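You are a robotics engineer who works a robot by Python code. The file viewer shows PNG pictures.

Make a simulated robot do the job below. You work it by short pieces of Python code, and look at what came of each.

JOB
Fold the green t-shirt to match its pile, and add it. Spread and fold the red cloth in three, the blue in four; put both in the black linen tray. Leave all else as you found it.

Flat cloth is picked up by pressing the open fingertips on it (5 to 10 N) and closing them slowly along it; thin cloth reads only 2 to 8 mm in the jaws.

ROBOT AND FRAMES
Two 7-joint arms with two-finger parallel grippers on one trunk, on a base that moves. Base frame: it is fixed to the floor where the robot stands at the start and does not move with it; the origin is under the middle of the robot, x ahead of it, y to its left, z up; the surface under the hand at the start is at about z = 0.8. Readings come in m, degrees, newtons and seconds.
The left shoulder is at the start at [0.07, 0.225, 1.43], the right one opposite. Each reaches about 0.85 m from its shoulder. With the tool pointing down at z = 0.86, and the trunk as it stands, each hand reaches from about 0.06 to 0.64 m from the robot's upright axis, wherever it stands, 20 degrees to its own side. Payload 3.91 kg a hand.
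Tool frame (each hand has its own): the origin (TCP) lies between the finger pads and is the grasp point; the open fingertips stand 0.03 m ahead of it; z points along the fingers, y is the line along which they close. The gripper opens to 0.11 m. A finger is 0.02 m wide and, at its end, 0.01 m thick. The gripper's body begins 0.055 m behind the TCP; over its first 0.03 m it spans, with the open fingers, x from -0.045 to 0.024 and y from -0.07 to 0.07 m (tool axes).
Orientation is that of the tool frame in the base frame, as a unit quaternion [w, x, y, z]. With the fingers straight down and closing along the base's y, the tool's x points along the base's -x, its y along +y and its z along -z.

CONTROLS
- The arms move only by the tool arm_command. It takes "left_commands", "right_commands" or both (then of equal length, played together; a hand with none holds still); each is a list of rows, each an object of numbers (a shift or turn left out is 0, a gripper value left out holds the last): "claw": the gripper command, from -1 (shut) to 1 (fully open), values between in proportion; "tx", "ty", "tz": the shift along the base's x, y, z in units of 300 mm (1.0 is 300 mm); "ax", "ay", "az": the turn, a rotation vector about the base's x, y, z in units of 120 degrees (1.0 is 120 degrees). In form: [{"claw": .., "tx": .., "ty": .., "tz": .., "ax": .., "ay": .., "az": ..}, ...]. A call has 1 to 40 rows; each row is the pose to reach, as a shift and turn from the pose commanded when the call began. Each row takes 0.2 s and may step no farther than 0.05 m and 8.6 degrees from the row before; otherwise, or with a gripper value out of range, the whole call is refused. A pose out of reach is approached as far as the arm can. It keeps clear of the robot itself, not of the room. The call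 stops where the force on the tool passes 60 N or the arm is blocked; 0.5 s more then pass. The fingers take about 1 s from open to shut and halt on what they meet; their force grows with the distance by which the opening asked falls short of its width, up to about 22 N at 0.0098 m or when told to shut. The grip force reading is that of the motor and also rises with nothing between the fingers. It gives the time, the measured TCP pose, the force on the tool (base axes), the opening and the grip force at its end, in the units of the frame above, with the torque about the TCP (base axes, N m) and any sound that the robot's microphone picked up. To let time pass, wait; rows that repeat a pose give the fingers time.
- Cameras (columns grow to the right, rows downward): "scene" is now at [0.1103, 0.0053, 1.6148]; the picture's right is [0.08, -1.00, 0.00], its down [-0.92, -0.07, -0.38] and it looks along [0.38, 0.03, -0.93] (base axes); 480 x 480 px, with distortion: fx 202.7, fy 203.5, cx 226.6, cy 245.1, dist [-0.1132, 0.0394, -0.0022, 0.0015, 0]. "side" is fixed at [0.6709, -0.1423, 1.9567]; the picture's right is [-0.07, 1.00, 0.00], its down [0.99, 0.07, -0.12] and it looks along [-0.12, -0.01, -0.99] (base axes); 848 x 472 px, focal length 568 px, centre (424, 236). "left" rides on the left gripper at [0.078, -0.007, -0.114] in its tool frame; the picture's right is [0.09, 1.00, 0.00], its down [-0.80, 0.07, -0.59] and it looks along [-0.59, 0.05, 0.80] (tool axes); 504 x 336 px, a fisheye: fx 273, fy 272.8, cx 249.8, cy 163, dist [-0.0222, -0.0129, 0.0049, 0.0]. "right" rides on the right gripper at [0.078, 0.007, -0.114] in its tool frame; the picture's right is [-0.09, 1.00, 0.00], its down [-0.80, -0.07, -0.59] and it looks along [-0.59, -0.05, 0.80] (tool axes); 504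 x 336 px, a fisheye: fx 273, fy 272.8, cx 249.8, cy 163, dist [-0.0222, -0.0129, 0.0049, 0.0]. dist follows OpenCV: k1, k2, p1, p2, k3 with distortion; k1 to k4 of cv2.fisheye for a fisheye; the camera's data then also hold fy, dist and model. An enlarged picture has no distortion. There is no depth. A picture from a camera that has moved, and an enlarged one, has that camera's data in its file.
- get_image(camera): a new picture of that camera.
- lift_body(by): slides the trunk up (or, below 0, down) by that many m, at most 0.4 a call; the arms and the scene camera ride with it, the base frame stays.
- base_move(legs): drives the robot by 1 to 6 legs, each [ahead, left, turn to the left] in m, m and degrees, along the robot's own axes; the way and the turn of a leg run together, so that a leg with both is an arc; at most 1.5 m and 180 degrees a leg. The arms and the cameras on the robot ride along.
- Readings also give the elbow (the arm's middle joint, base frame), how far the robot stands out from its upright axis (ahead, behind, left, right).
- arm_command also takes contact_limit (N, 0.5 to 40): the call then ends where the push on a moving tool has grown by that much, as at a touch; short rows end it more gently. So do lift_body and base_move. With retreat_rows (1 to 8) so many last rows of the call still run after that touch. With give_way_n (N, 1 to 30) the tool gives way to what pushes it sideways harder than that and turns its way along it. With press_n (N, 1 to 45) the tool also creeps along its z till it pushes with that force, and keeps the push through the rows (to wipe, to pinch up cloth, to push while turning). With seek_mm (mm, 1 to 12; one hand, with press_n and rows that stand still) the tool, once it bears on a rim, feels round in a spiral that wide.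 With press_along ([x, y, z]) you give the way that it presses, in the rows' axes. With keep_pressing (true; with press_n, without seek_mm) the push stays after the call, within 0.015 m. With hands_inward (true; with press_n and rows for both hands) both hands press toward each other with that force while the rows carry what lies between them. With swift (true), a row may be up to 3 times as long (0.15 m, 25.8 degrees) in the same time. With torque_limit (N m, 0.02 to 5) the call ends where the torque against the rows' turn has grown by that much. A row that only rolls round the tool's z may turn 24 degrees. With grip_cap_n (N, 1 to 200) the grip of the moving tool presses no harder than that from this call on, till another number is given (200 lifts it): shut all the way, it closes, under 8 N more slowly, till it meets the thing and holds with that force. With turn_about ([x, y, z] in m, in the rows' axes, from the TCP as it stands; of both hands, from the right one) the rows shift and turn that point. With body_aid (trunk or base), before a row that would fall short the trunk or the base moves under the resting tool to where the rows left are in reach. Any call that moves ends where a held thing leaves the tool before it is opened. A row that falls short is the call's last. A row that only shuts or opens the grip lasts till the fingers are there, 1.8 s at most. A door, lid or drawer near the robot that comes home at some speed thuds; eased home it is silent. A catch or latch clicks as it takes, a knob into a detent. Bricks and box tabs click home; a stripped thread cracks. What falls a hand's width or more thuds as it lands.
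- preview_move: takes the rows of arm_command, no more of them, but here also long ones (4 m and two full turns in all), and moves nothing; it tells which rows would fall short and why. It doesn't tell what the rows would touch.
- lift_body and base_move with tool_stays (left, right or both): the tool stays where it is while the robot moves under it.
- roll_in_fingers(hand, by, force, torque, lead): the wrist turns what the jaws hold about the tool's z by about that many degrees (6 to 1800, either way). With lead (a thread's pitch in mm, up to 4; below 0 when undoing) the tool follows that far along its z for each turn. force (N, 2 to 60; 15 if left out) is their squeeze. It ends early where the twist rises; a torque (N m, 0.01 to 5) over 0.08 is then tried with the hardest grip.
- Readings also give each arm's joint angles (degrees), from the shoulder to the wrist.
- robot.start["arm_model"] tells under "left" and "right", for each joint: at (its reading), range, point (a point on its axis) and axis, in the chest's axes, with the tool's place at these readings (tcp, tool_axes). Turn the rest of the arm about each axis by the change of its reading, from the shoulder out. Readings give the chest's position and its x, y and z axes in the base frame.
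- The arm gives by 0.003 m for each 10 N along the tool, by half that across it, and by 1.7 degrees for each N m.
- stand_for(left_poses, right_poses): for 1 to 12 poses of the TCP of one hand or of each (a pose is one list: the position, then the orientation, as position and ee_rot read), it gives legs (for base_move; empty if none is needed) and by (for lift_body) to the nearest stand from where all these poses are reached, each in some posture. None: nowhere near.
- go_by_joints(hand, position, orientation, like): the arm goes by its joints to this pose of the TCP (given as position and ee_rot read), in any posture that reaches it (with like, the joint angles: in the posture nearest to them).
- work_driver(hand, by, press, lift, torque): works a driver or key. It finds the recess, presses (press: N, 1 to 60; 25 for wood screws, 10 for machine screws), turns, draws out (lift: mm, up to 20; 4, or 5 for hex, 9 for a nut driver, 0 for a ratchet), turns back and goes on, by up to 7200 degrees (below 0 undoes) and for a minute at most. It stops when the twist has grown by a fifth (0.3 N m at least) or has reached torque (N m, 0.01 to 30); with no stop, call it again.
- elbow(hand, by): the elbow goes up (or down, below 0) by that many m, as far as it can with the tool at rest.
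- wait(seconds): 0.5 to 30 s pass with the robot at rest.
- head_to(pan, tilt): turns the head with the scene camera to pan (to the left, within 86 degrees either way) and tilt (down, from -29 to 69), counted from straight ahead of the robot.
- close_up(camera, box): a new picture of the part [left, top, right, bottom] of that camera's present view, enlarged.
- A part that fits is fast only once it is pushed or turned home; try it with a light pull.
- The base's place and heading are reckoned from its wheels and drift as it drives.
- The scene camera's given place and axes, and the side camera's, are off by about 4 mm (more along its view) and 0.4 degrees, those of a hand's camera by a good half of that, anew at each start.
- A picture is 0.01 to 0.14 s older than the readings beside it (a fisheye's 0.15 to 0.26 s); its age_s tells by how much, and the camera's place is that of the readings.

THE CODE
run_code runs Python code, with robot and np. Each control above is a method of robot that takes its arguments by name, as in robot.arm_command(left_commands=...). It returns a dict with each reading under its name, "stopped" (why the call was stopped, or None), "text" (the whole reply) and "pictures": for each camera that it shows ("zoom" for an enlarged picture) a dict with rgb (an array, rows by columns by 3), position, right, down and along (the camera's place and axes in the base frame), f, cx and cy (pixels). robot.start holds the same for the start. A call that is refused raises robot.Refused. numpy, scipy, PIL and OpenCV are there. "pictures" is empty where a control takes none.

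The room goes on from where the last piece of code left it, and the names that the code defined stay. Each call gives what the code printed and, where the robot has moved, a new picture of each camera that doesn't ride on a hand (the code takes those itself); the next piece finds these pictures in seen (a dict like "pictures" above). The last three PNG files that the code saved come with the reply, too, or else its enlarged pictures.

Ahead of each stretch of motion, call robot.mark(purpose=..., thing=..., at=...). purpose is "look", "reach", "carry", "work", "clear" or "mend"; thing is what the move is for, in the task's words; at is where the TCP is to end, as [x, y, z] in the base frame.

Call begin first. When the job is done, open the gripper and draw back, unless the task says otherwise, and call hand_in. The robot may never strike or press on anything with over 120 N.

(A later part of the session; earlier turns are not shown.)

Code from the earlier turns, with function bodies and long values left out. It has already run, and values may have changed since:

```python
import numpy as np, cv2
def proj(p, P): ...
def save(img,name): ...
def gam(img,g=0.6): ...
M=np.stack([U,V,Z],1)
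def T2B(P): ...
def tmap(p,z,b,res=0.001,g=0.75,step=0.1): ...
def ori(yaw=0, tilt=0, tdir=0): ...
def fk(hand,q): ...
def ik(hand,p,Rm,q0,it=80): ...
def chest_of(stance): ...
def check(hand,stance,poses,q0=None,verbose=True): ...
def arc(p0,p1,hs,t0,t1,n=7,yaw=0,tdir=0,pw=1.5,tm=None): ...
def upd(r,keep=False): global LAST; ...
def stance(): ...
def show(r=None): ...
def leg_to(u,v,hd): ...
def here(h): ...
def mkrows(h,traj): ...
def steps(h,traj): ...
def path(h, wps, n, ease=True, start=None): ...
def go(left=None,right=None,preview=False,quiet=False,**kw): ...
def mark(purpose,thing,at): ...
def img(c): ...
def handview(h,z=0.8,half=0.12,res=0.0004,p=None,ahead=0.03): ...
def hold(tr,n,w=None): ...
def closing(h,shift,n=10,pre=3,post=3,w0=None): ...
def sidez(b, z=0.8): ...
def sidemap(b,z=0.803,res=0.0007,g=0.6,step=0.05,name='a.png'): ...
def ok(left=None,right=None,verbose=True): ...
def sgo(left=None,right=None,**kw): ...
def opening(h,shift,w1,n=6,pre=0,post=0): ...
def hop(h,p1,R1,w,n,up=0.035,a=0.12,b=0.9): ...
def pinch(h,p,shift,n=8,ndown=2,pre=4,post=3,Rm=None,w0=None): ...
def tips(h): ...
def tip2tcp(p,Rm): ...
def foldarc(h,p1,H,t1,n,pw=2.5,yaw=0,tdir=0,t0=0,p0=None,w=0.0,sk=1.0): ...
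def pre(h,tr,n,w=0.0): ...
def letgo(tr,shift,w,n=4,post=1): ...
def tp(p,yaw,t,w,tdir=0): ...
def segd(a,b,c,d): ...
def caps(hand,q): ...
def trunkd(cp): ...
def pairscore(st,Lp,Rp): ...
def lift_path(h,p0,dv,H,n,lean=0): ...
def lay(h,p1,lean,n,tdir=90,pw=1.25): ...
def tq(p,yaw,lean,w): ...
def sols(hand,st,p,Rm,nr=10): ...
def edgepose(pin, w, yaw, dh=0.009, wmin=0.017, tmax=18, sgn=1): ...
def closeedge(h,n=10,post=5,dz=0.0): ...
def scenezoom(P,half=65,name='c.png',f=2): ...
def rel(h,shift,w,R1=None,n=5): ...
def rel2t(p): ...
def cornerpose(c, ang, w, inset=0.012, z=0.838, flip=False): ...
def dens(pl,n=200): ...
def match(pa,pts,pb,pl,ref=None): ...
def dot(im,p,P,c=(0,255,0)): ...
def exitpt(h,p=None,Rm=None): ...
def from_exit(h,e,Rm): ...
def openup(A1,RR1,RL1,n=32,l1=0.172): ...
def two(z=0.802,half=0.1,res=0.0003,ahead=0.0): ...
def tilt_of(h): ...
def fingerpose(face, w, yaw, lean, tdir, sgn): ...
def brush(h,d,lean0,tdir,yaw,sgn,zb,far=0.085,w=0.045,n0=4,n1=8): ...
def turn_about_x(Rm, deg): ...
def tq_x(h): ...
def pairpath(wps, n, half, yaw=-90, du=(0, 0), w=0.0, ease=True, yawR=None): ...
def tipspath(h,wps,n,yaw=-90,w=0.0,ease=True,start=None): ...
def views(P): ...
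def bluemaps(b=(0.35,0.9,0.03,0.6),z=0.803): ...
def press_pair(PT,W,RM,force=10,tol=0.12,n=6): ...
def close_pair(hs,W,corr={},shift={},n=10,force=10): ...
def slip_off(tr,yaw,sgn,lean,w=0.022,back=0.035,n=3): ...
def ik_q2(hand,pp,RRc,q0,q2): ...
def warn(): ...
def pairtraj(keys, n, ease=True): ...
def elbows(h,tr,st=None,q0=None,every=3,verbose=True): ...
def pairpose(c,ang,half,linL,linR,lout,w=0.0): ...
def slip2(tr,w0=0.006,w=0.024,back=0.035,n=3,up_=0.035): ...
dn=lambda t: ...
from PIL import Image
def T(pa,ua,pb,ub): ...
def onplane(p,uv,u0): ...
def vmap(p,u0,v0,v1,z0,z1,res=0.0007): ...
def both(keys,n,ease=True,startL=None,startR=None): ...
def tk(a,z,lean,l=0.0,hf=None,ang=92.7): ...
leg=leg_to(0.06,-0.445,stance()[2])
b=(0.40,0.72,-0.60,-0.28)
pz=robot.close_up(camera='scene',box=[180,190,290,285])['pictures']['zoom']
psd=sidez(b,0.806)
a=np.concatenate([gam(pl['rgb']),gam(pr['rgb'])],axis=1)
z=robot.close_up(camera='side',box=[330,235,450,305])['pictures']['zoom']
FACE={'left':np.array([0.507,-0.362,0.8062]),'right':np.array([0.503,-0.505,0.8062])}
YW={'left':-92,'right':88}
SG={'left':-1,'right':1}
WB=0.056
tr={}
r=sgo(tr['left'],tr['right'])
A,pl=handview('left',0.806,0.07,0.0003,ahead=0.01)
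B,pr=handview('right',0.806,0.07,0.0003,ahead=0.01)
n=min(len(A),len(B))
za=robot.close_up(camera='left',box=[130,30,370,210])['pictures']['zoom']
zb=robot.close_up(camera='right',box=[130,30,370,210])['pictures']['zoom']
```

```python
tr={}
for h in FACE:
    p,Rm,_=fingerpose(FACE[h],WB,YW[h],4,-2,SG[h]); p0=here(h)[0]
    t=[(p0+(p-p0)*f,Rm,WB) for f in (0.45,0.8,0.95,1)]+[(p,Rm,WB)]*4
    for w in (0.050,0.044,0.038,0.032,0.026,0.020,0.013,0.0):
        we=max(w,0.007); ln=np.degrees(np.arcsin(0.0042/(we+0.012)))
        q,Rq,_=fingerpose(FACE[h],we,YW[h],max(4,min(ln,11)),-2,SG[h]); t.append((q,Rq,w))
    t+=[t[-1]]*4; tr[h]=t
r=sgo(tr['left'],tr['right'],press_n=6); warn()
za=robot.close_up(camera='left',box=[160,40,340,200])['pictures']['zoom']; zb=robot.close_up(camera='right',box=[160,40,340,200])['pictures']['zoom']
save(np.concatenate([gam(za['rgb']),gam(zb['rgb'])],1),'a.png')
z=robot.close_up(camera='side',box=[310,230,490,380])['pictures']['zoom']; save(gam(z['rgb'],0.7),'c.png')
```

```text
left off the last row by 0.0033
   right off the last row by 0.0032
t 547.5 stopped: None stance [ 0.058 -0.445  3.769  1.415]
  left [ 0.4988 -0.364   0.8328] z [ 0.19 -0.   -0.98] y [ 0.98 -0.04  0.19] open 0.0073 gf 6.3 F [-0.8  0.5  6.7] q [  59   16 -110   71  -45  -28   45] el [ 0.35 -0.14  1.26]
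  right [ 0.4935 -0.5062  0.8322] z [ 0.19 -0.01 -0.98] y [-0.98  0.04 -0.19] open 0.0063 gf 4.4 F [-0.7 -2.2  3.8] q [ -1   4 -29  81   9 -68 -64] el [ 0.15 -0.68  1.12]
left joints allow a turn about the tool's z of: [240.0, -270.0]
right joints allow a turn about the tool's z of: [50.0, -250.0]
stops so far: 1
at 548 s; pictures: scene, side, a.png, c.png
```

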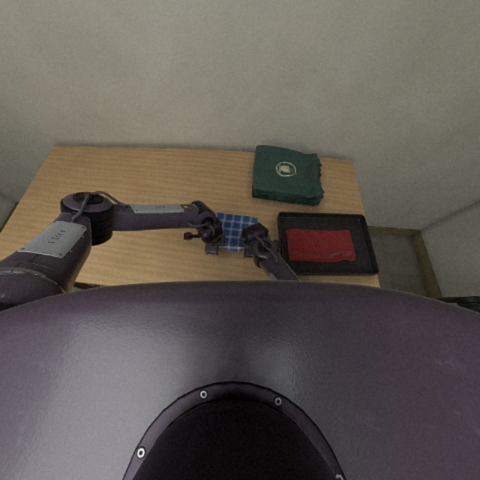

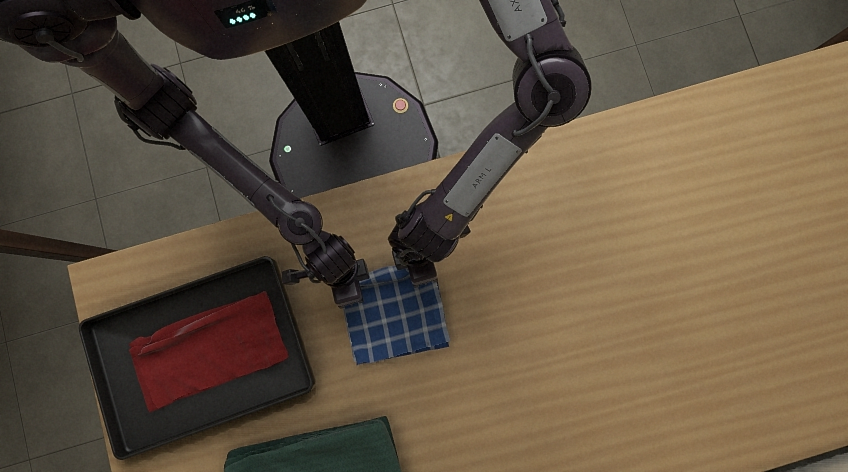

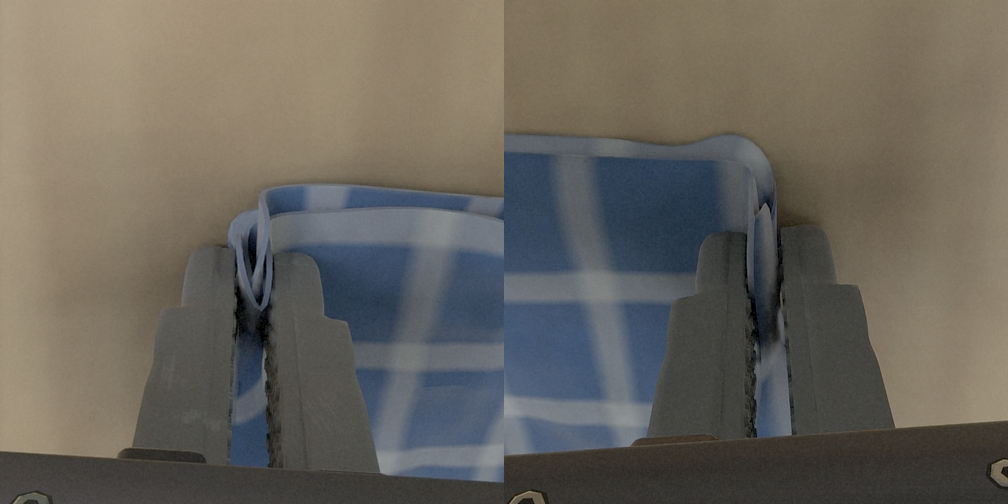

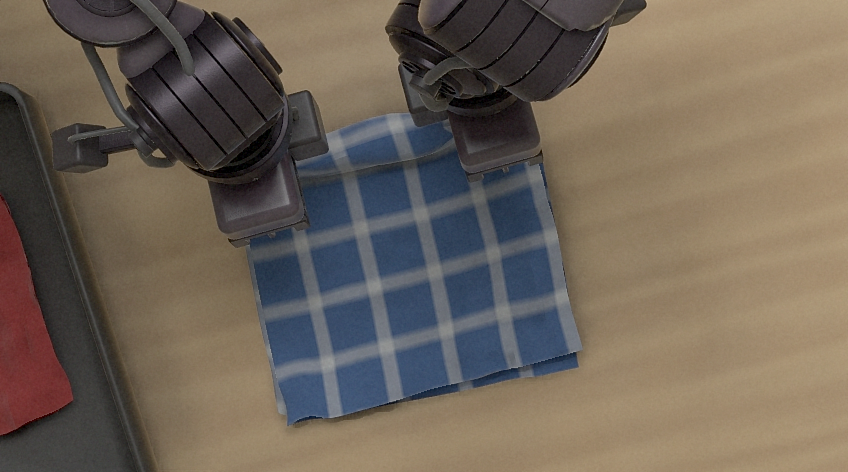

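```python
tl,trr=tips('left'),tips('right'); c0=(tl+trr)/2; hb=np.linalg.norm((tl-trr)[:2])/2; ang0=np.degrees(np.arctan2((tl-trr)[1],(tl-trr)[0])); print(c0,hb,ang0)
k0=(c0[0],c0[1],c0[2],ang0,hb,0,0,11)
k1=(0.535,c0[1],0.895,89,hb,0,0,14)
k2=(0.625,-0.452,1.045,92.7,hb,0,0,21)
L,R=pairtraj([k0,(c0[0]+0.004,c0[1],0.83,ang0,hb,0,0,12),k1],7)
L2,R2=pairtraj([k1,(0.59,-0.445,0.975,91,hb,0,0,18),k2],8)
print(ok(L+L2,R+R2),elbows('left',L+L2,verbose=False),elbows('right',R+R2,verbose=False))
mark('carry','blue cloth to the black linen tray',(0.615,-0.452,1.07))
r=sgo(L,R); warn()
pl=img('left'); pr=img('right')
a=np.concatenate([gam(pl['rgb']),gam(pr['rgb'])],axis=1)
Image.fromarray(a).resize((a.shape[1]*3//2,a.shape[0]*3//2),Image.LANCZOS).save('b.png')
z=robot.close_up(camera='scene',box=[185,190,285,275])['pictures']['zoom']; save(gam(z['rgb'],0.7),'a.png')
```

```text
[ 0.5019 -0.4352  0.8031] 0.07116389186397465 87.8957930336968
True (np.float64(0.1323321514950704), array([ 80.2609,  17.9008, -93.8947,  82.2743, -70.5297, -26.1572,
        59.625 ])) (np.float64(0.10075266005843236), array([ 16.0503,   3.5265, -21.2758,  98.4186,   4.3849, -93.162 ,
       -72.0789]))
t 549.6 stopped: None stance [ 0.058 -0.445  3.769  1.415]
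  left [ 0.5294 -0.3634  0.9225] z [ 0.24  0.   -0.97] y [ 0.97 -0.02  0.24] open 0.0066 gf 5.1 F [-0.9 -1.2  1.1] q [  67   20 -104   83  -56  -30   52] el [ 0.37 -0.11  1.3 ]
  right [ 0.5267 -0.507   0.9221] z [ 0.24  0.   -0.97] y [-0.97  0.01 -0.24] open 0.0042 gf 22.2 F [ 0.9 -1.  -0.3] q [  1   6 -28  94   8 -80 -64] el [ 0.17 -0.69  1.12]
left joints allow a turn about the tool's z of: [250.0, -280.0]
right joints allow a turn about the tool's z of: [90.0, -260.0]
stops so far: 1
at 550 s; pictures: scene, side, b.png, a.png
```

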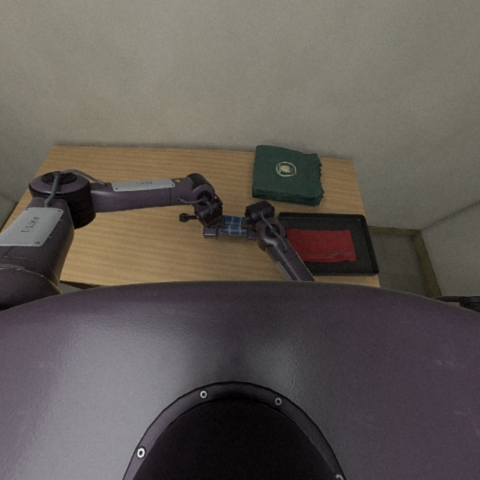

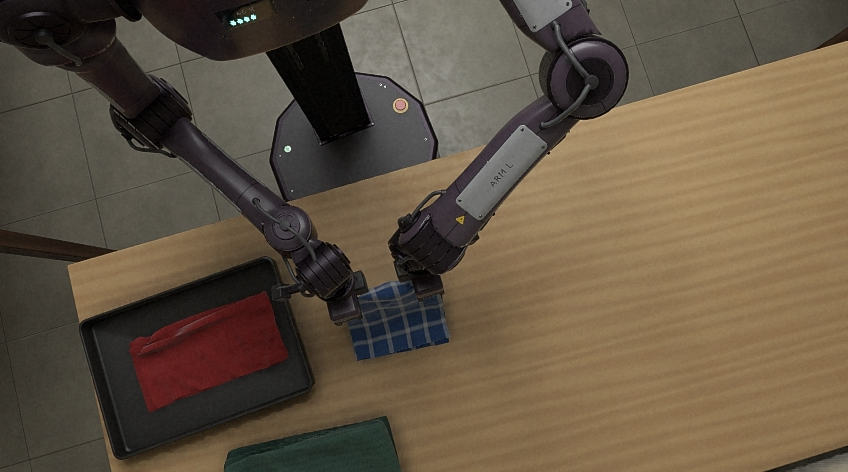

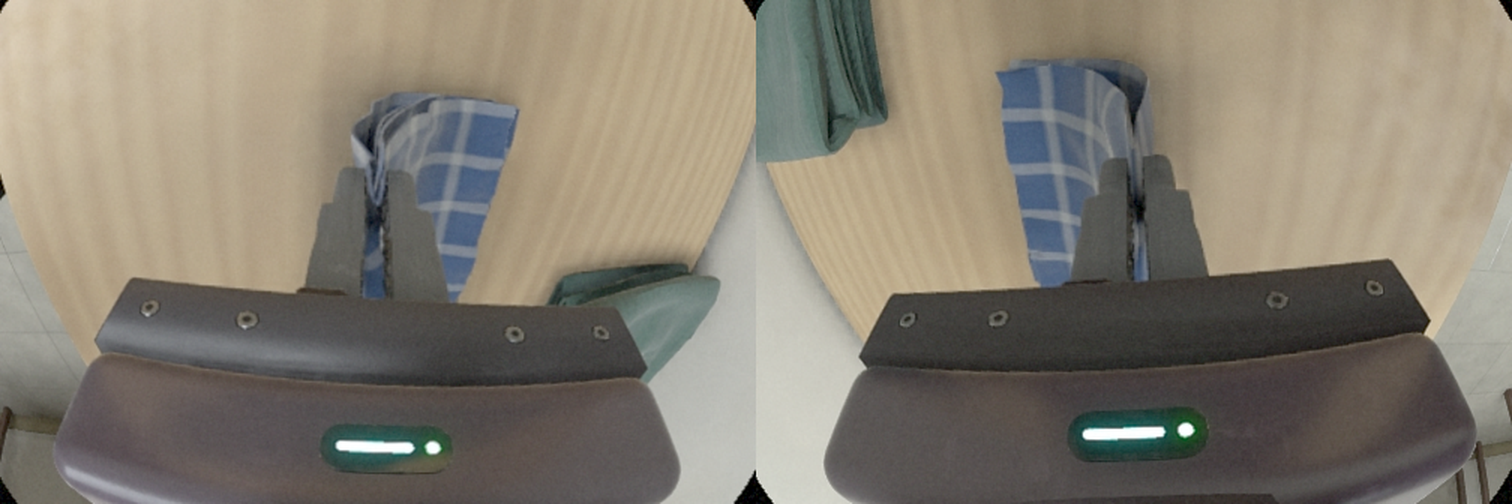

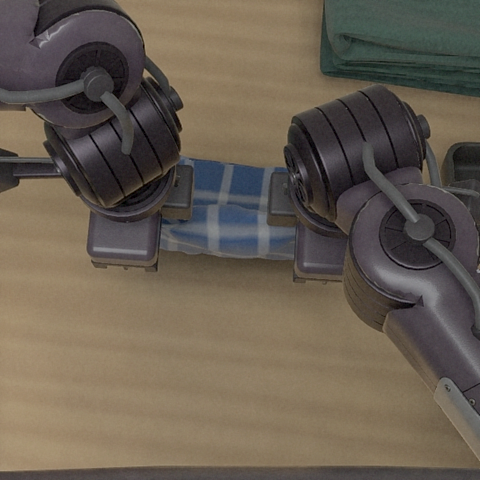

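```python
r=sgo(L2,R2); warn()
pl=img('left'); pr=img('right')
a=np.concatenate([gam(pl['rgb']),gam(pr['rgb'])],axis=1)
Image.fromarray(a).resize((a.shape[1]*3//2,a.shape[0]*3//2),Image.LANCZOS).save('b.png')
pzs=robot.close_up(camera='scene',box=[180,150,300,250])['pictures']['zoom']
save(vmap(pzs,0.625,-0.60,-0.30,0.8,1.1,0.0005),'a.png')
```

```text
t 552.0 stopped: None stance [ 0.058 -0.445  3.769  1.415]
  left [ 0.6112 -0.3799  1.0716] z [ 0.36 -0.   -0.93] y [0.93 0.05 0.36] open 0.0066 gf 5.3 F [ 1.  -1.3 -0.4] q [ 80  19 -94  84 -71 -27  60] el [ 0.39 -0.12  1.36]
  right [ 0.6186 -0.5237  1.0717] z [ 0.36  0.   -0.93] y [-0.93 -0.05 -0.36] open 0.0042 gf 22.1 F [ 0.3 -0.7 -1.7] q [ 15   4 -20 100   2 -93 -70] el [ 0.24 -0.67  1.13]
left joints allow a turn about the tool's z of: [260.0, -120.0]
right joints allow a turn about the tool's z of: [70.0, -160.0]
stops so far: 1
at 553 s; pictures: scene, side, b.png, a.png
```

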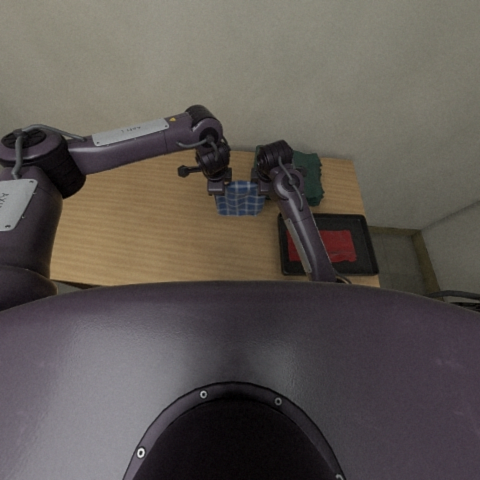

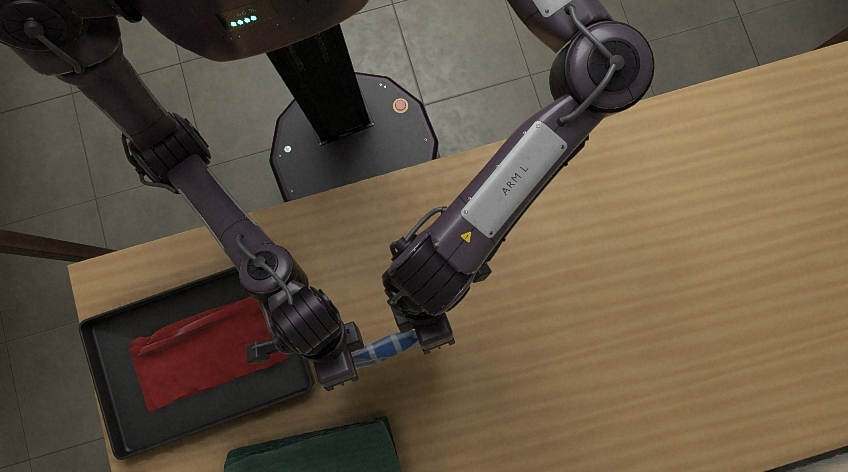

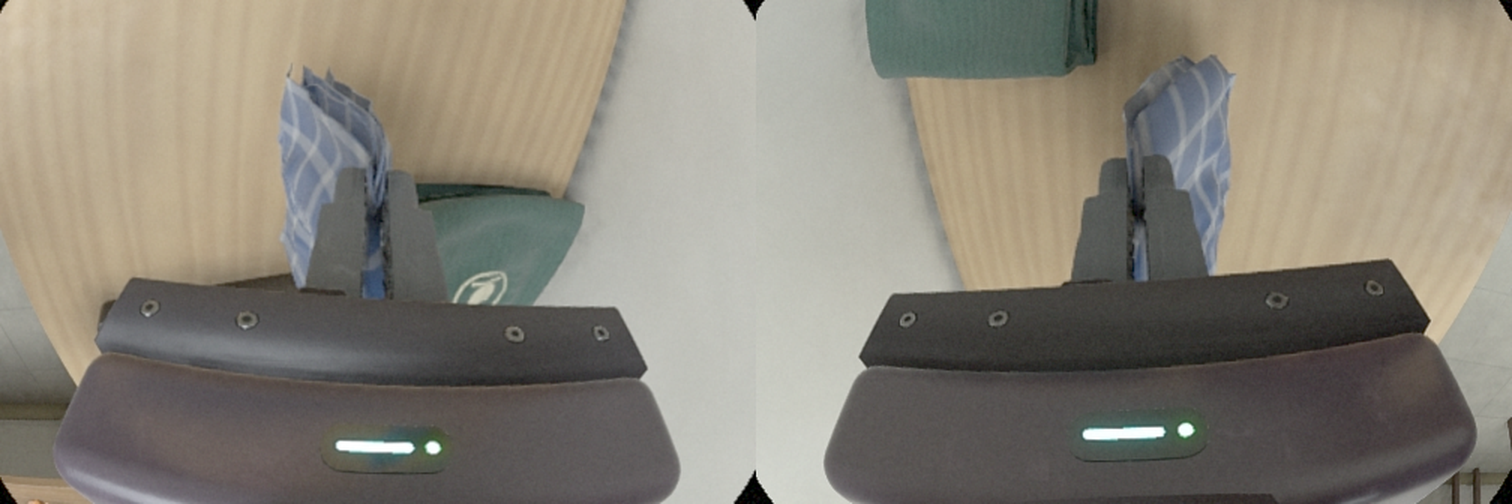

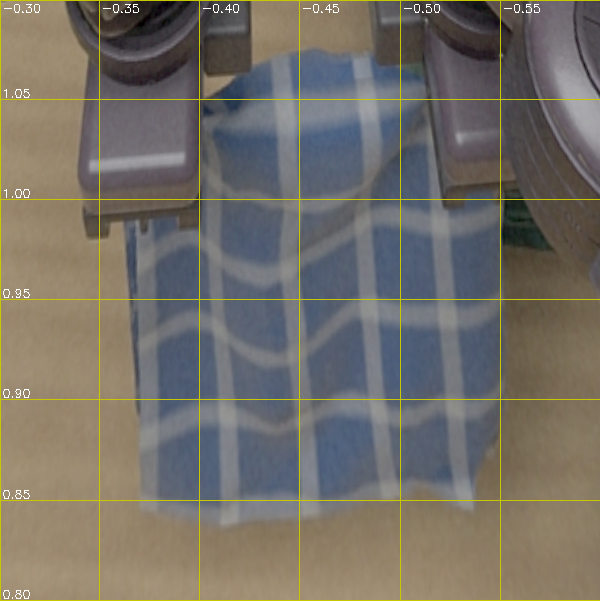

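```python
def uvof(p,P): return proj(p,T2B(np.array(P,float))[None])[0]
print(T(pzs,uvof(pzs,(0.625,-0.371,0.846)),pl,(290/1.5,66/1.5)))
print(T(pzs,uvof(pzs,(0.625,-0.536,0.846)),pr,((1235-756)/1.5,74/1.5)))
print(tips('left'),tips('right'))
```

```text
(array([ 0.6214, -0.3724,  0.8531]), np.float64(0.0018))
(array([ 0.6122, -0.5335,  0.8672]), np.float64(0.0005))
[ 0.6216 -0.3809  1.045 ] [ 0.6284 -0.5231  1.045 ]
at 553 s; pictures: none, as the robot has not moved
```

```python
k3=(0.625,-0.455,1.072,92.7,hb+0.001,0,0,22)
L,R=pairtraj([k2,k3],3)
mark('carry','blue cloth to the black linen tray',(0.615,-0.81,1.10))
r=sgo(L,R,quiet=True); warn()
leg=leg_to(0.055,-0.80,stance()[2]); print(leg)
r=robot.base_move(legs=[leg]); upd(r); show(r); warn()
print(tips('left'),tips('right'))
b=(0.36,0.72,-1.04,-0.58)
pz=robot.close_up(camera='scene',box=[170,160,310,285])['pictures']['zoom']; save(tmap(pz,0.84,b,0.0005,0.5,0.02),'a.png'); pzs=pz
pl=img('left'); pr=img('right')
A=tmap(pl,0.84,(0.36,0.72,-0.82,-0.58),0.0005,0.5,0.02); B=tmap(pr,0.84,(0.36,0.72,-1.04,-0.80),0.0005,0.5,0.02)
n=min(len(A),len(B)); save(np.concatenate([A[:n],B[:n]],1),'b.png')
a=np.concatenate([gam(pl['rgb']),gam(pr['rgb'])],axis=1)
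Image.fromarray(a).resize((a.shape[1]*3//2,a.shape[0]*3//2),Image.LANCZOS).save('c.png')
```

```text
[-0.026242379350471433, -0.3541279951247018, 0.0]
t 557.0 stopped: None stance [ 0.052 -0.798  3.469  1.415]
  left [ 0.6109 -0.7394  1.0974] z [ 0.37 -0.01 -0.93] y [0.93 0.04 0.37] open 0.0066 gf 5.4 F [ 0.6 -2.  -1.1] q [ 82  19 -92  86 -74 -26  62] el [ 0.4  -0.48  1.38]
  right [ 0.6163 -0.8841  1.0978] z [ 0.37 -0.01 -0.93] y [-0.93 -0.04 -0.37] open 0.0042 gf 21.6 F [ 1.7 -0.5  0.1] q [ 16   4 -20 103   1 -97 -70] el [ 0.24 -1.03  1.13]
[ 0.622  -0.7397  1.0695] [ 0.6273 -0.8844  1.0699]
at 557 s; pictures: scene, side, a.png, b.png, c.png
```

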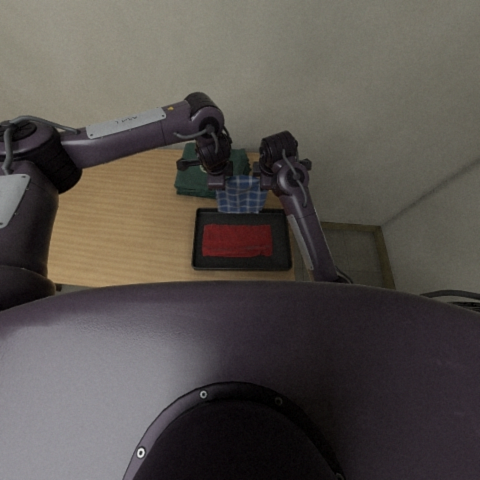

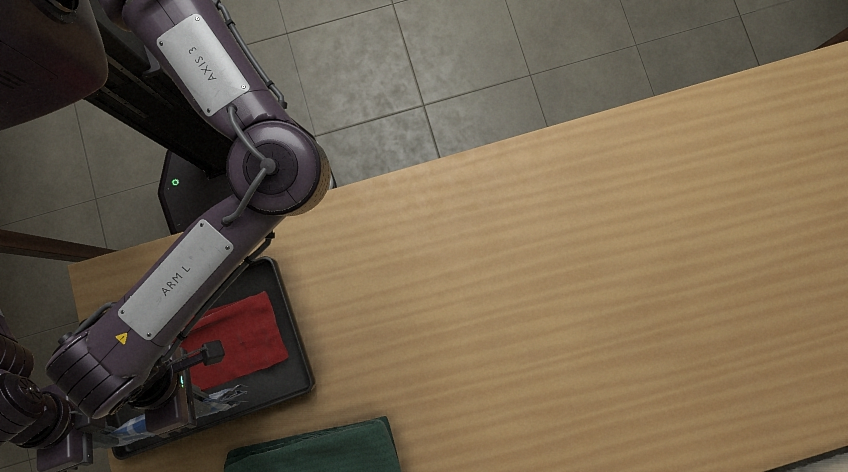

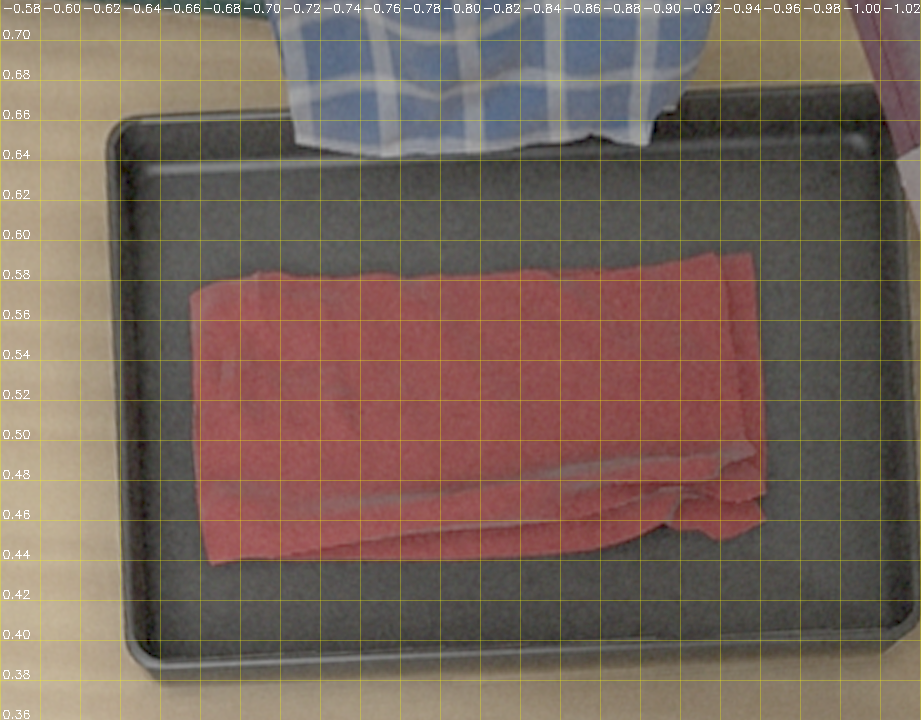

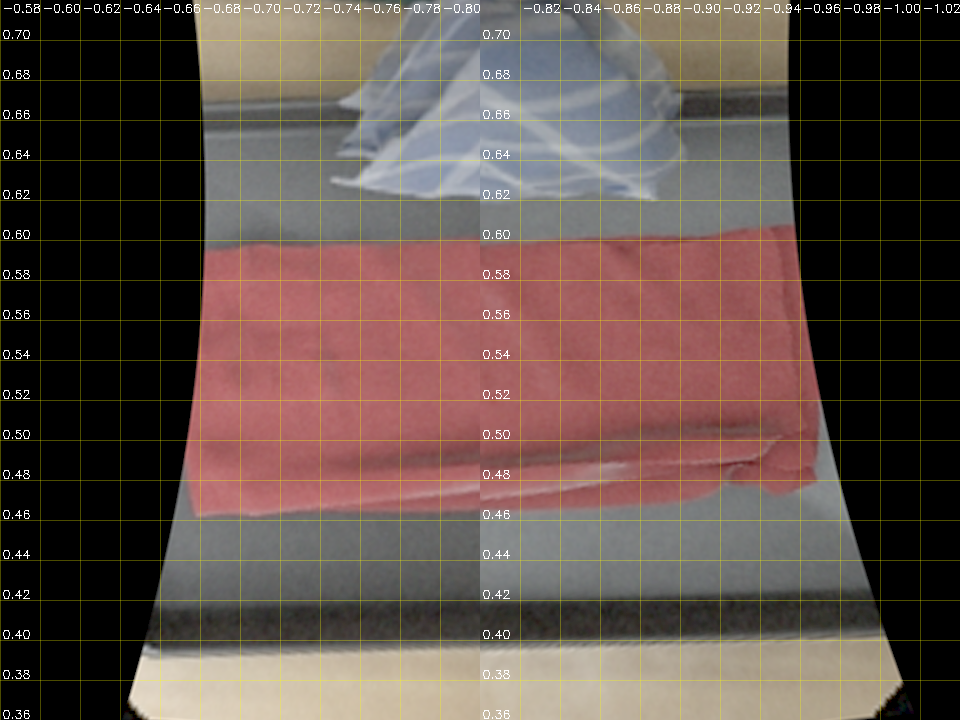

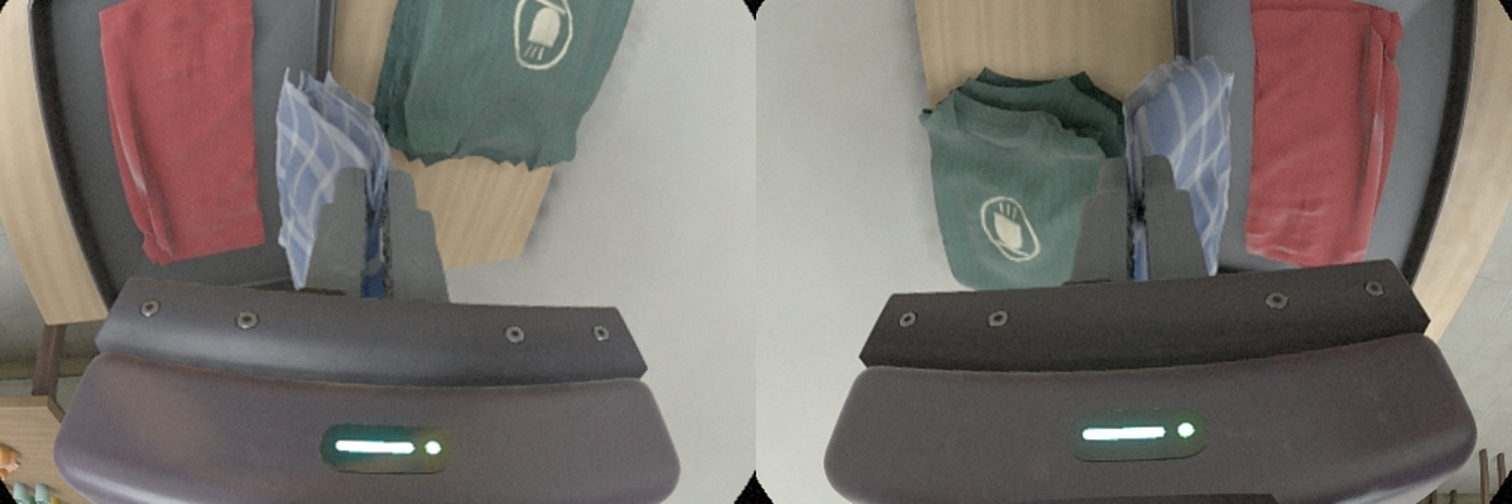

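```python
TC=np.array([0.534,-0.818]); TA=np.radians(2.4); ta=np.array([np.cos(TA),np.sin(TA)]); tlat=np.array([-ta[1],ta[0]])
tl,trr=tips('left'),tips('right'); c0=(tl+trr)/2; hb=np.linalg.norm((tl-trr)[:2])/2; ang0=np.degrees(np.arctan2((tl-trr)[1],(tl-trr)[0])); print(c0,hb,ang0)
def tb(a,z,ln): return tk(a,z,ln,l=0.002,hf=hb,ang=92.4)
k0=(c0[0],c0[1],c0[2],ang0,hb,0,0,22)
La,Ra=pairtraj([k0,tb(0.106,1.04,21),tb(0.109,1.012,20)],4)
kb=tb(-0.067,0.838,34)
Lb,Rb=pairtraj([tb(0.109,1.012,20),tb(0.099,0.995,20),tb(0.072,0.972,21),tb(0.014,0.917,25),tb(-0.035,0.869,30),kb],18)
L=La+Lb; R=Ra+Rb
print(ok(L,R),elbows('left',L,verbose=False),elbows('right',R,verbose=False))
def rimclear(t):
    worst=9
    for p,Rm,w in t:
        Rt=M.T@Rm; y=Rt[:,1]*np.sign(Rt[0,1]); w=max(w,0.006)
        pts=[p+Rt[:,2]*s-y*(w/2+0.01+0.15*(0.03-s)) for s in np.linspace(0.03,-0.055,18)]+[p-Rt[:,2]*0.055-y*s for s in np.linspace(0.02,0.07,6)]
        for q in pts:
            a=(q[:2]-TC)@ta; worst=min(worst,np.hypot(max(abs(a+0.136)-0.004,0),max(q[2]-0.845,0)))
    return worst
print(rimclear(L),rimclear(slip2(L,w0=0.006,w=0.024,back=0.027,up_=0.05)))
```

```text
[ 0.6247 -0.812   1.0697] 0.07238244131915184 92.09386329985725
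True (np.float64(0.13450106576096357), array([  60.8578,   16.1437, -124.5137,   90.1062,  -23.8515,  -57.8675,
         54.4732])) (np.float64(0.09702829519782699), array([ -7.6569,  24.6275, -48.899 ,  96.2639,  29.0209, -49.5503,
       -60.6624]))
0.0303757258449922 0.013165848256041252
at 557 s; pictures: scene, side
```

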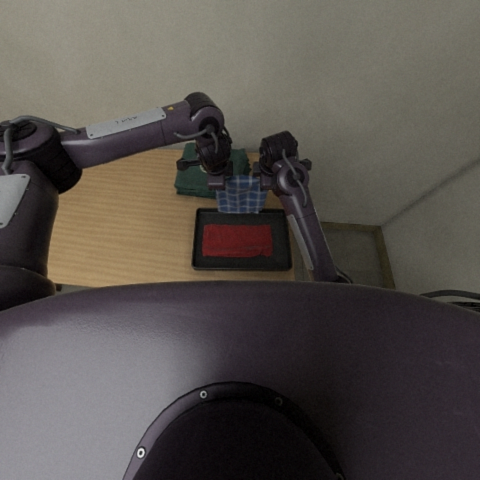

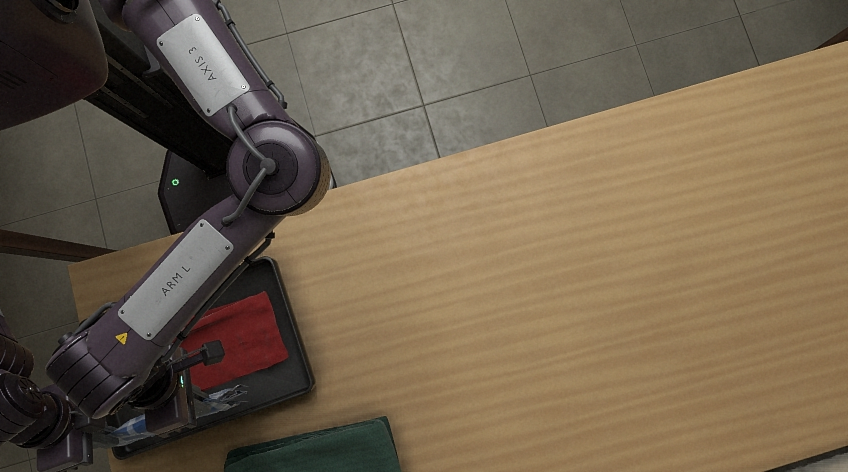

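```python
mark('carry','blue cloth: lay it on the red one in the tray',L[-1][0]*0.5+R[-1][0]*0.5)
r=sgo(L,R); warn()
b=(0.36,0.72,-1.04,-0.58)
pz=robot.close_up(camera='scene',box=[170,180,305,285])['pictures']['zoom']; save(tmap(pz,0.815,b,0.0005,0.6,0.02),'a.png')
pl=img('left'); pr=img('right')
a=np.concatenate([gam(pl['rgb']),gam(pr['rgb'])],axis=1)
Image.fromarray(a).resize((a.shape[1]*3//2,a.shape[0]*3//2),Image.LANCZOS).save('c.png')
sidemap(b,z=0.815,res=0.0005,g=0.6,step=0.02,name='b.png')
```

```text
t 562.7 stopped: None stance [ 0.052 -0.798  3.469  1.415]
  left [ 0.4465 -0.7493  0.8632] z [ 0.56  0.   -0.83] y [0.83 0.04 0.56] open 0.0066 gf 4.5 F [ 0.1 -1.2  1.3] q [  61   16 -125   92  -25  -60   56] el [ 0.36 -0.49  1.26]
  right [ 0.4523 -0.8932  0.8634] z [ 0.56  0.   -0.83] y [-0.83 -0.04 -0.56] open 0.0038 gf 21.8 F [ 1.1 -1.4 -1.6] q [ -8  26 -50  98  30 -50 -60] el [ 0.12 -1.14  1.14]
left joints allow a turn about the tool's z of: [260.0, -270.0]
right joints allow a turn about the tool's z of: [100.0, -250.0]
stops so far: 1
at 563 s; pictures: scene, side, a.png, c.png, b.png
```

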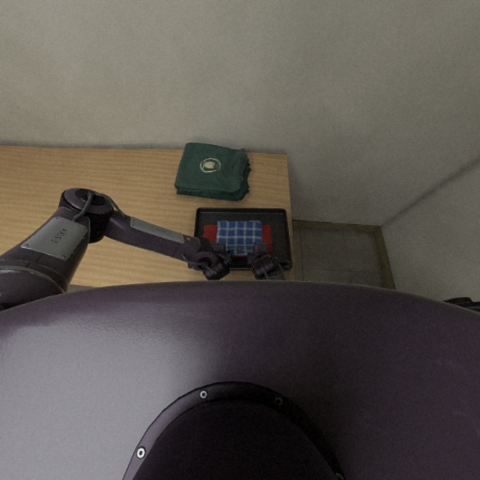

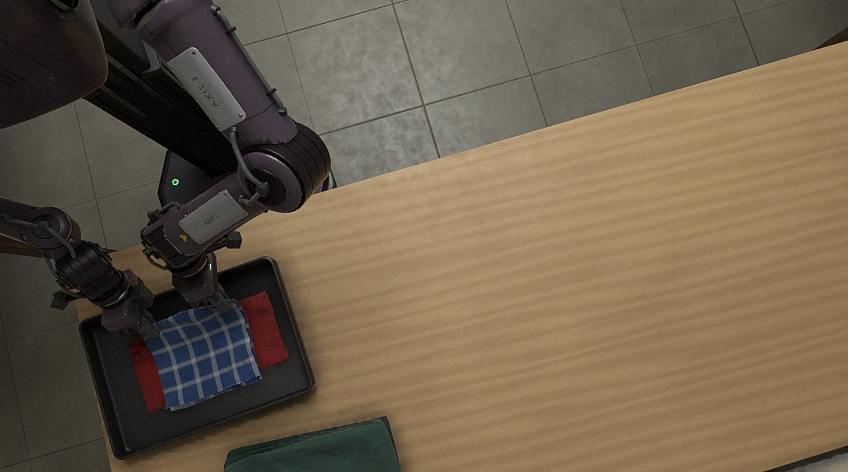

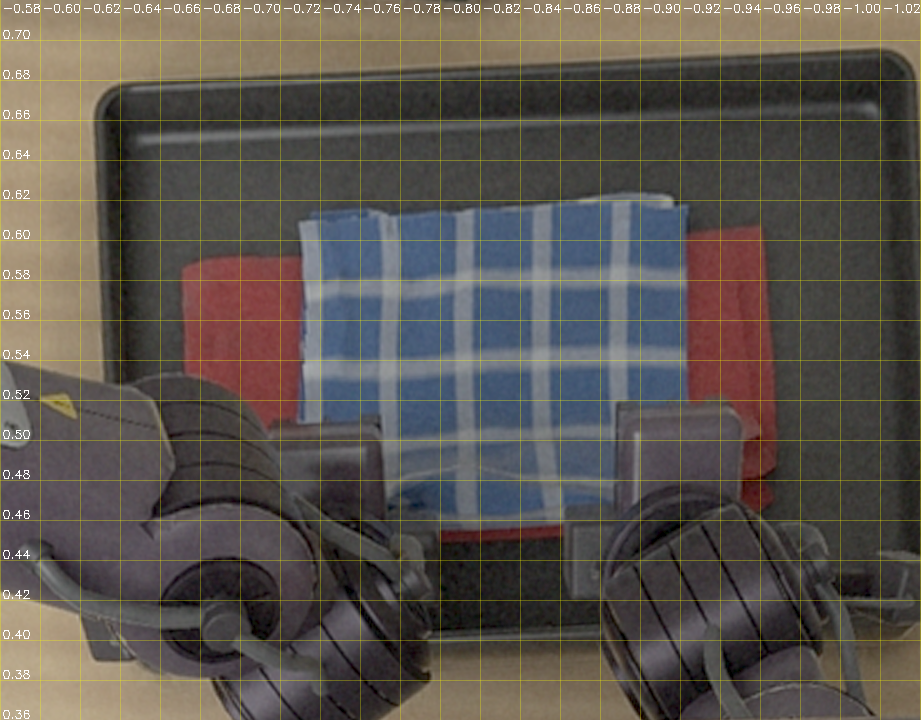

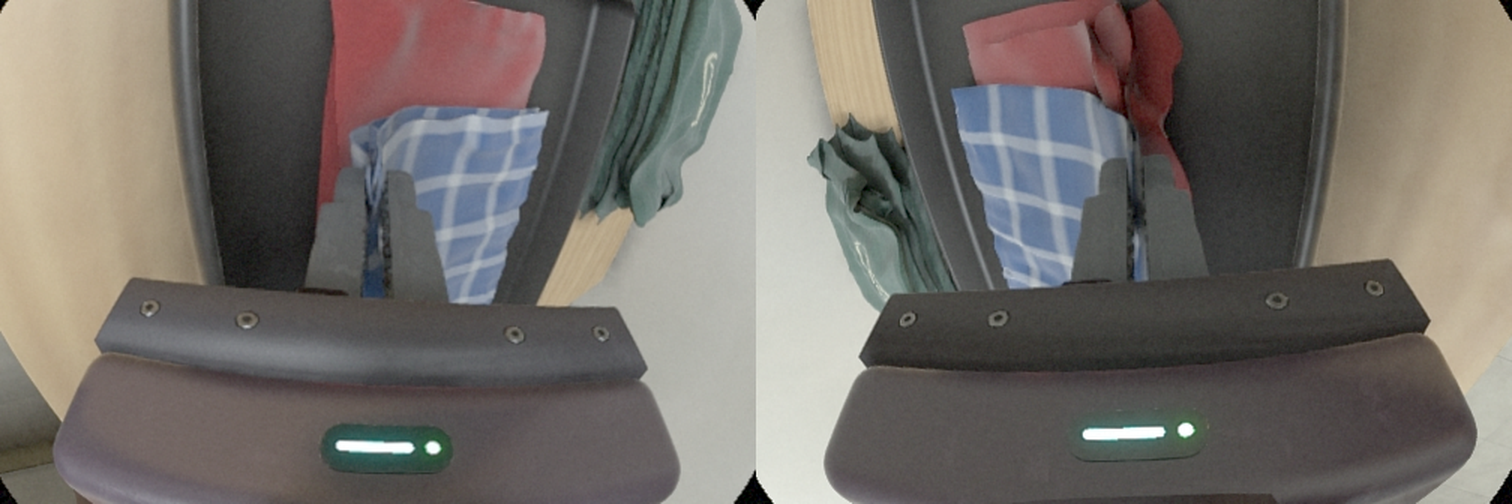

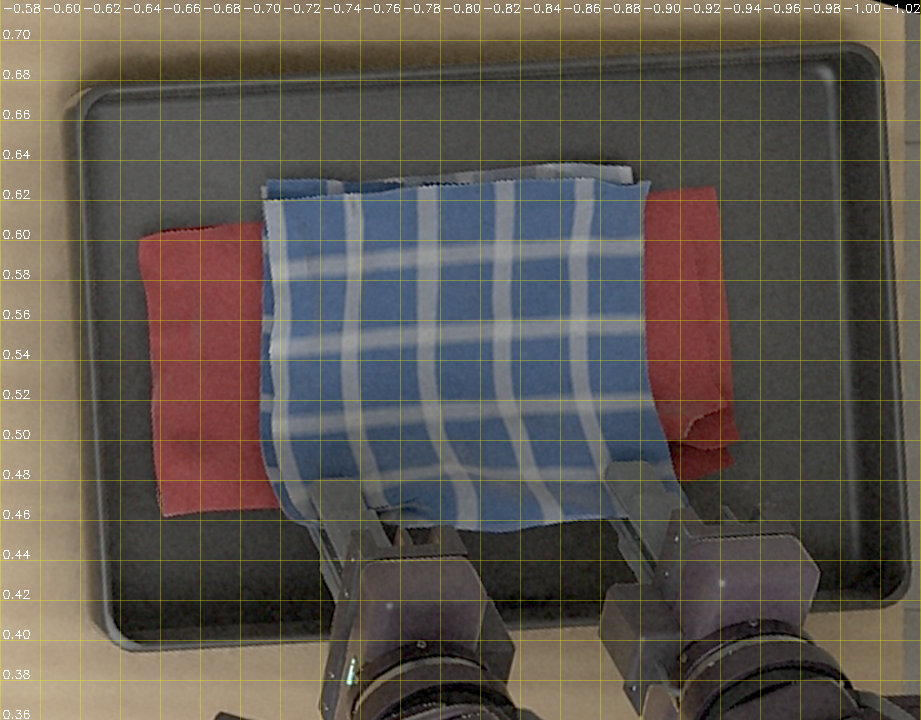

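```python
def rel(h):
    p,Rm=here(h); y=(M.T@Rm)[:,1]; y=y*np.sign(y[0]); out=[]; w0=0.006; w=0.024
    for i in (1,2,3):
        ww=w0+(w-w0)*i/3; out.append((p+y*(ww-w0)/2,Rm,ww))
    out.append(out[-1]); b=out[-1][0]; A=np.r_[ta,0]
    for da,dz in ((-0.007,0),(-0.016,0.001),(-0.026,0.005),(-0.036,0.012),(-0.047,0.023),(-0.058,0.040),(-0.068,0.062)):
        out.append((b+A*da+[0,0,dz],Rm,w))
    return out
L3,R3=rel('left'),rel('right')
dense=lambda t:[(t[i][0]*(1-f)+t[i+1][0]*f,t[i][1],t[i][2]) for i in range(len(t)-1) for f in (0,0.25,0.5,0.75)]
c=min(rimclear(dense(L3)),rimclear(dense(R3))); print(c)
if c>0.008:
    mark('clear','blue cloth',L3[-1][0]*0.5+R3[-1][0]*0.5)
    r=sgo(L3,R3); warn()
    pz=robot.close_up(camera='scene',box=[170,180,305,285])['pictures']['zoom']; save(tmap(pz,0.815,b,0.0005,0.6,0.02),'a.png')
    pl=img('left'); pr=img('right')
    a=np.concatenate([gam(pl['rgb']),gam(pr['rgb'])],axis=1)
    Image.fromarray(a).resize((a.shape[1]*3//2,a.shape[0]*3//2),Image.LANCZOS).save('c.png')
    sidemap(b,z=0.815,res=0.0005,g=0.6,step=0.02,name='b.png')
```

```text
0.011333193222604255
t 565.5 stopped: None stance [ 0.052 -0.798  3.469  1.415]
  left [ 0.3865 -0.7513  0.9299] z [ 0.56  0.   -0.83] y [0.83 0.04 0.56] open 0.0234 gf 0.1 F [-1.4 -1.2 -0.3] q [  55   25 -113  110  -37  -74   57] el [ 0.33 -0.45  1.25]
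  right [ 0.3915 -0.8956  0.9294] z [ 0.56  0.   -0.83] y [-0.83 -0.04 -0.56] open 0.0241 gf 0.0 F [-0.5 -2.4 -1.4] q [-12  33 -60 115  52 -55 -73] el [ 0.1  -1.17  1.16]
left joints allow a turn about the tool's z of: [290.0, -280.0]
right joints allow a turn about the tool's z of: [150.0, -280.0]
stops so far: 1
at 565 s; pictures: scene, side, a.png, c.png, b.png
```

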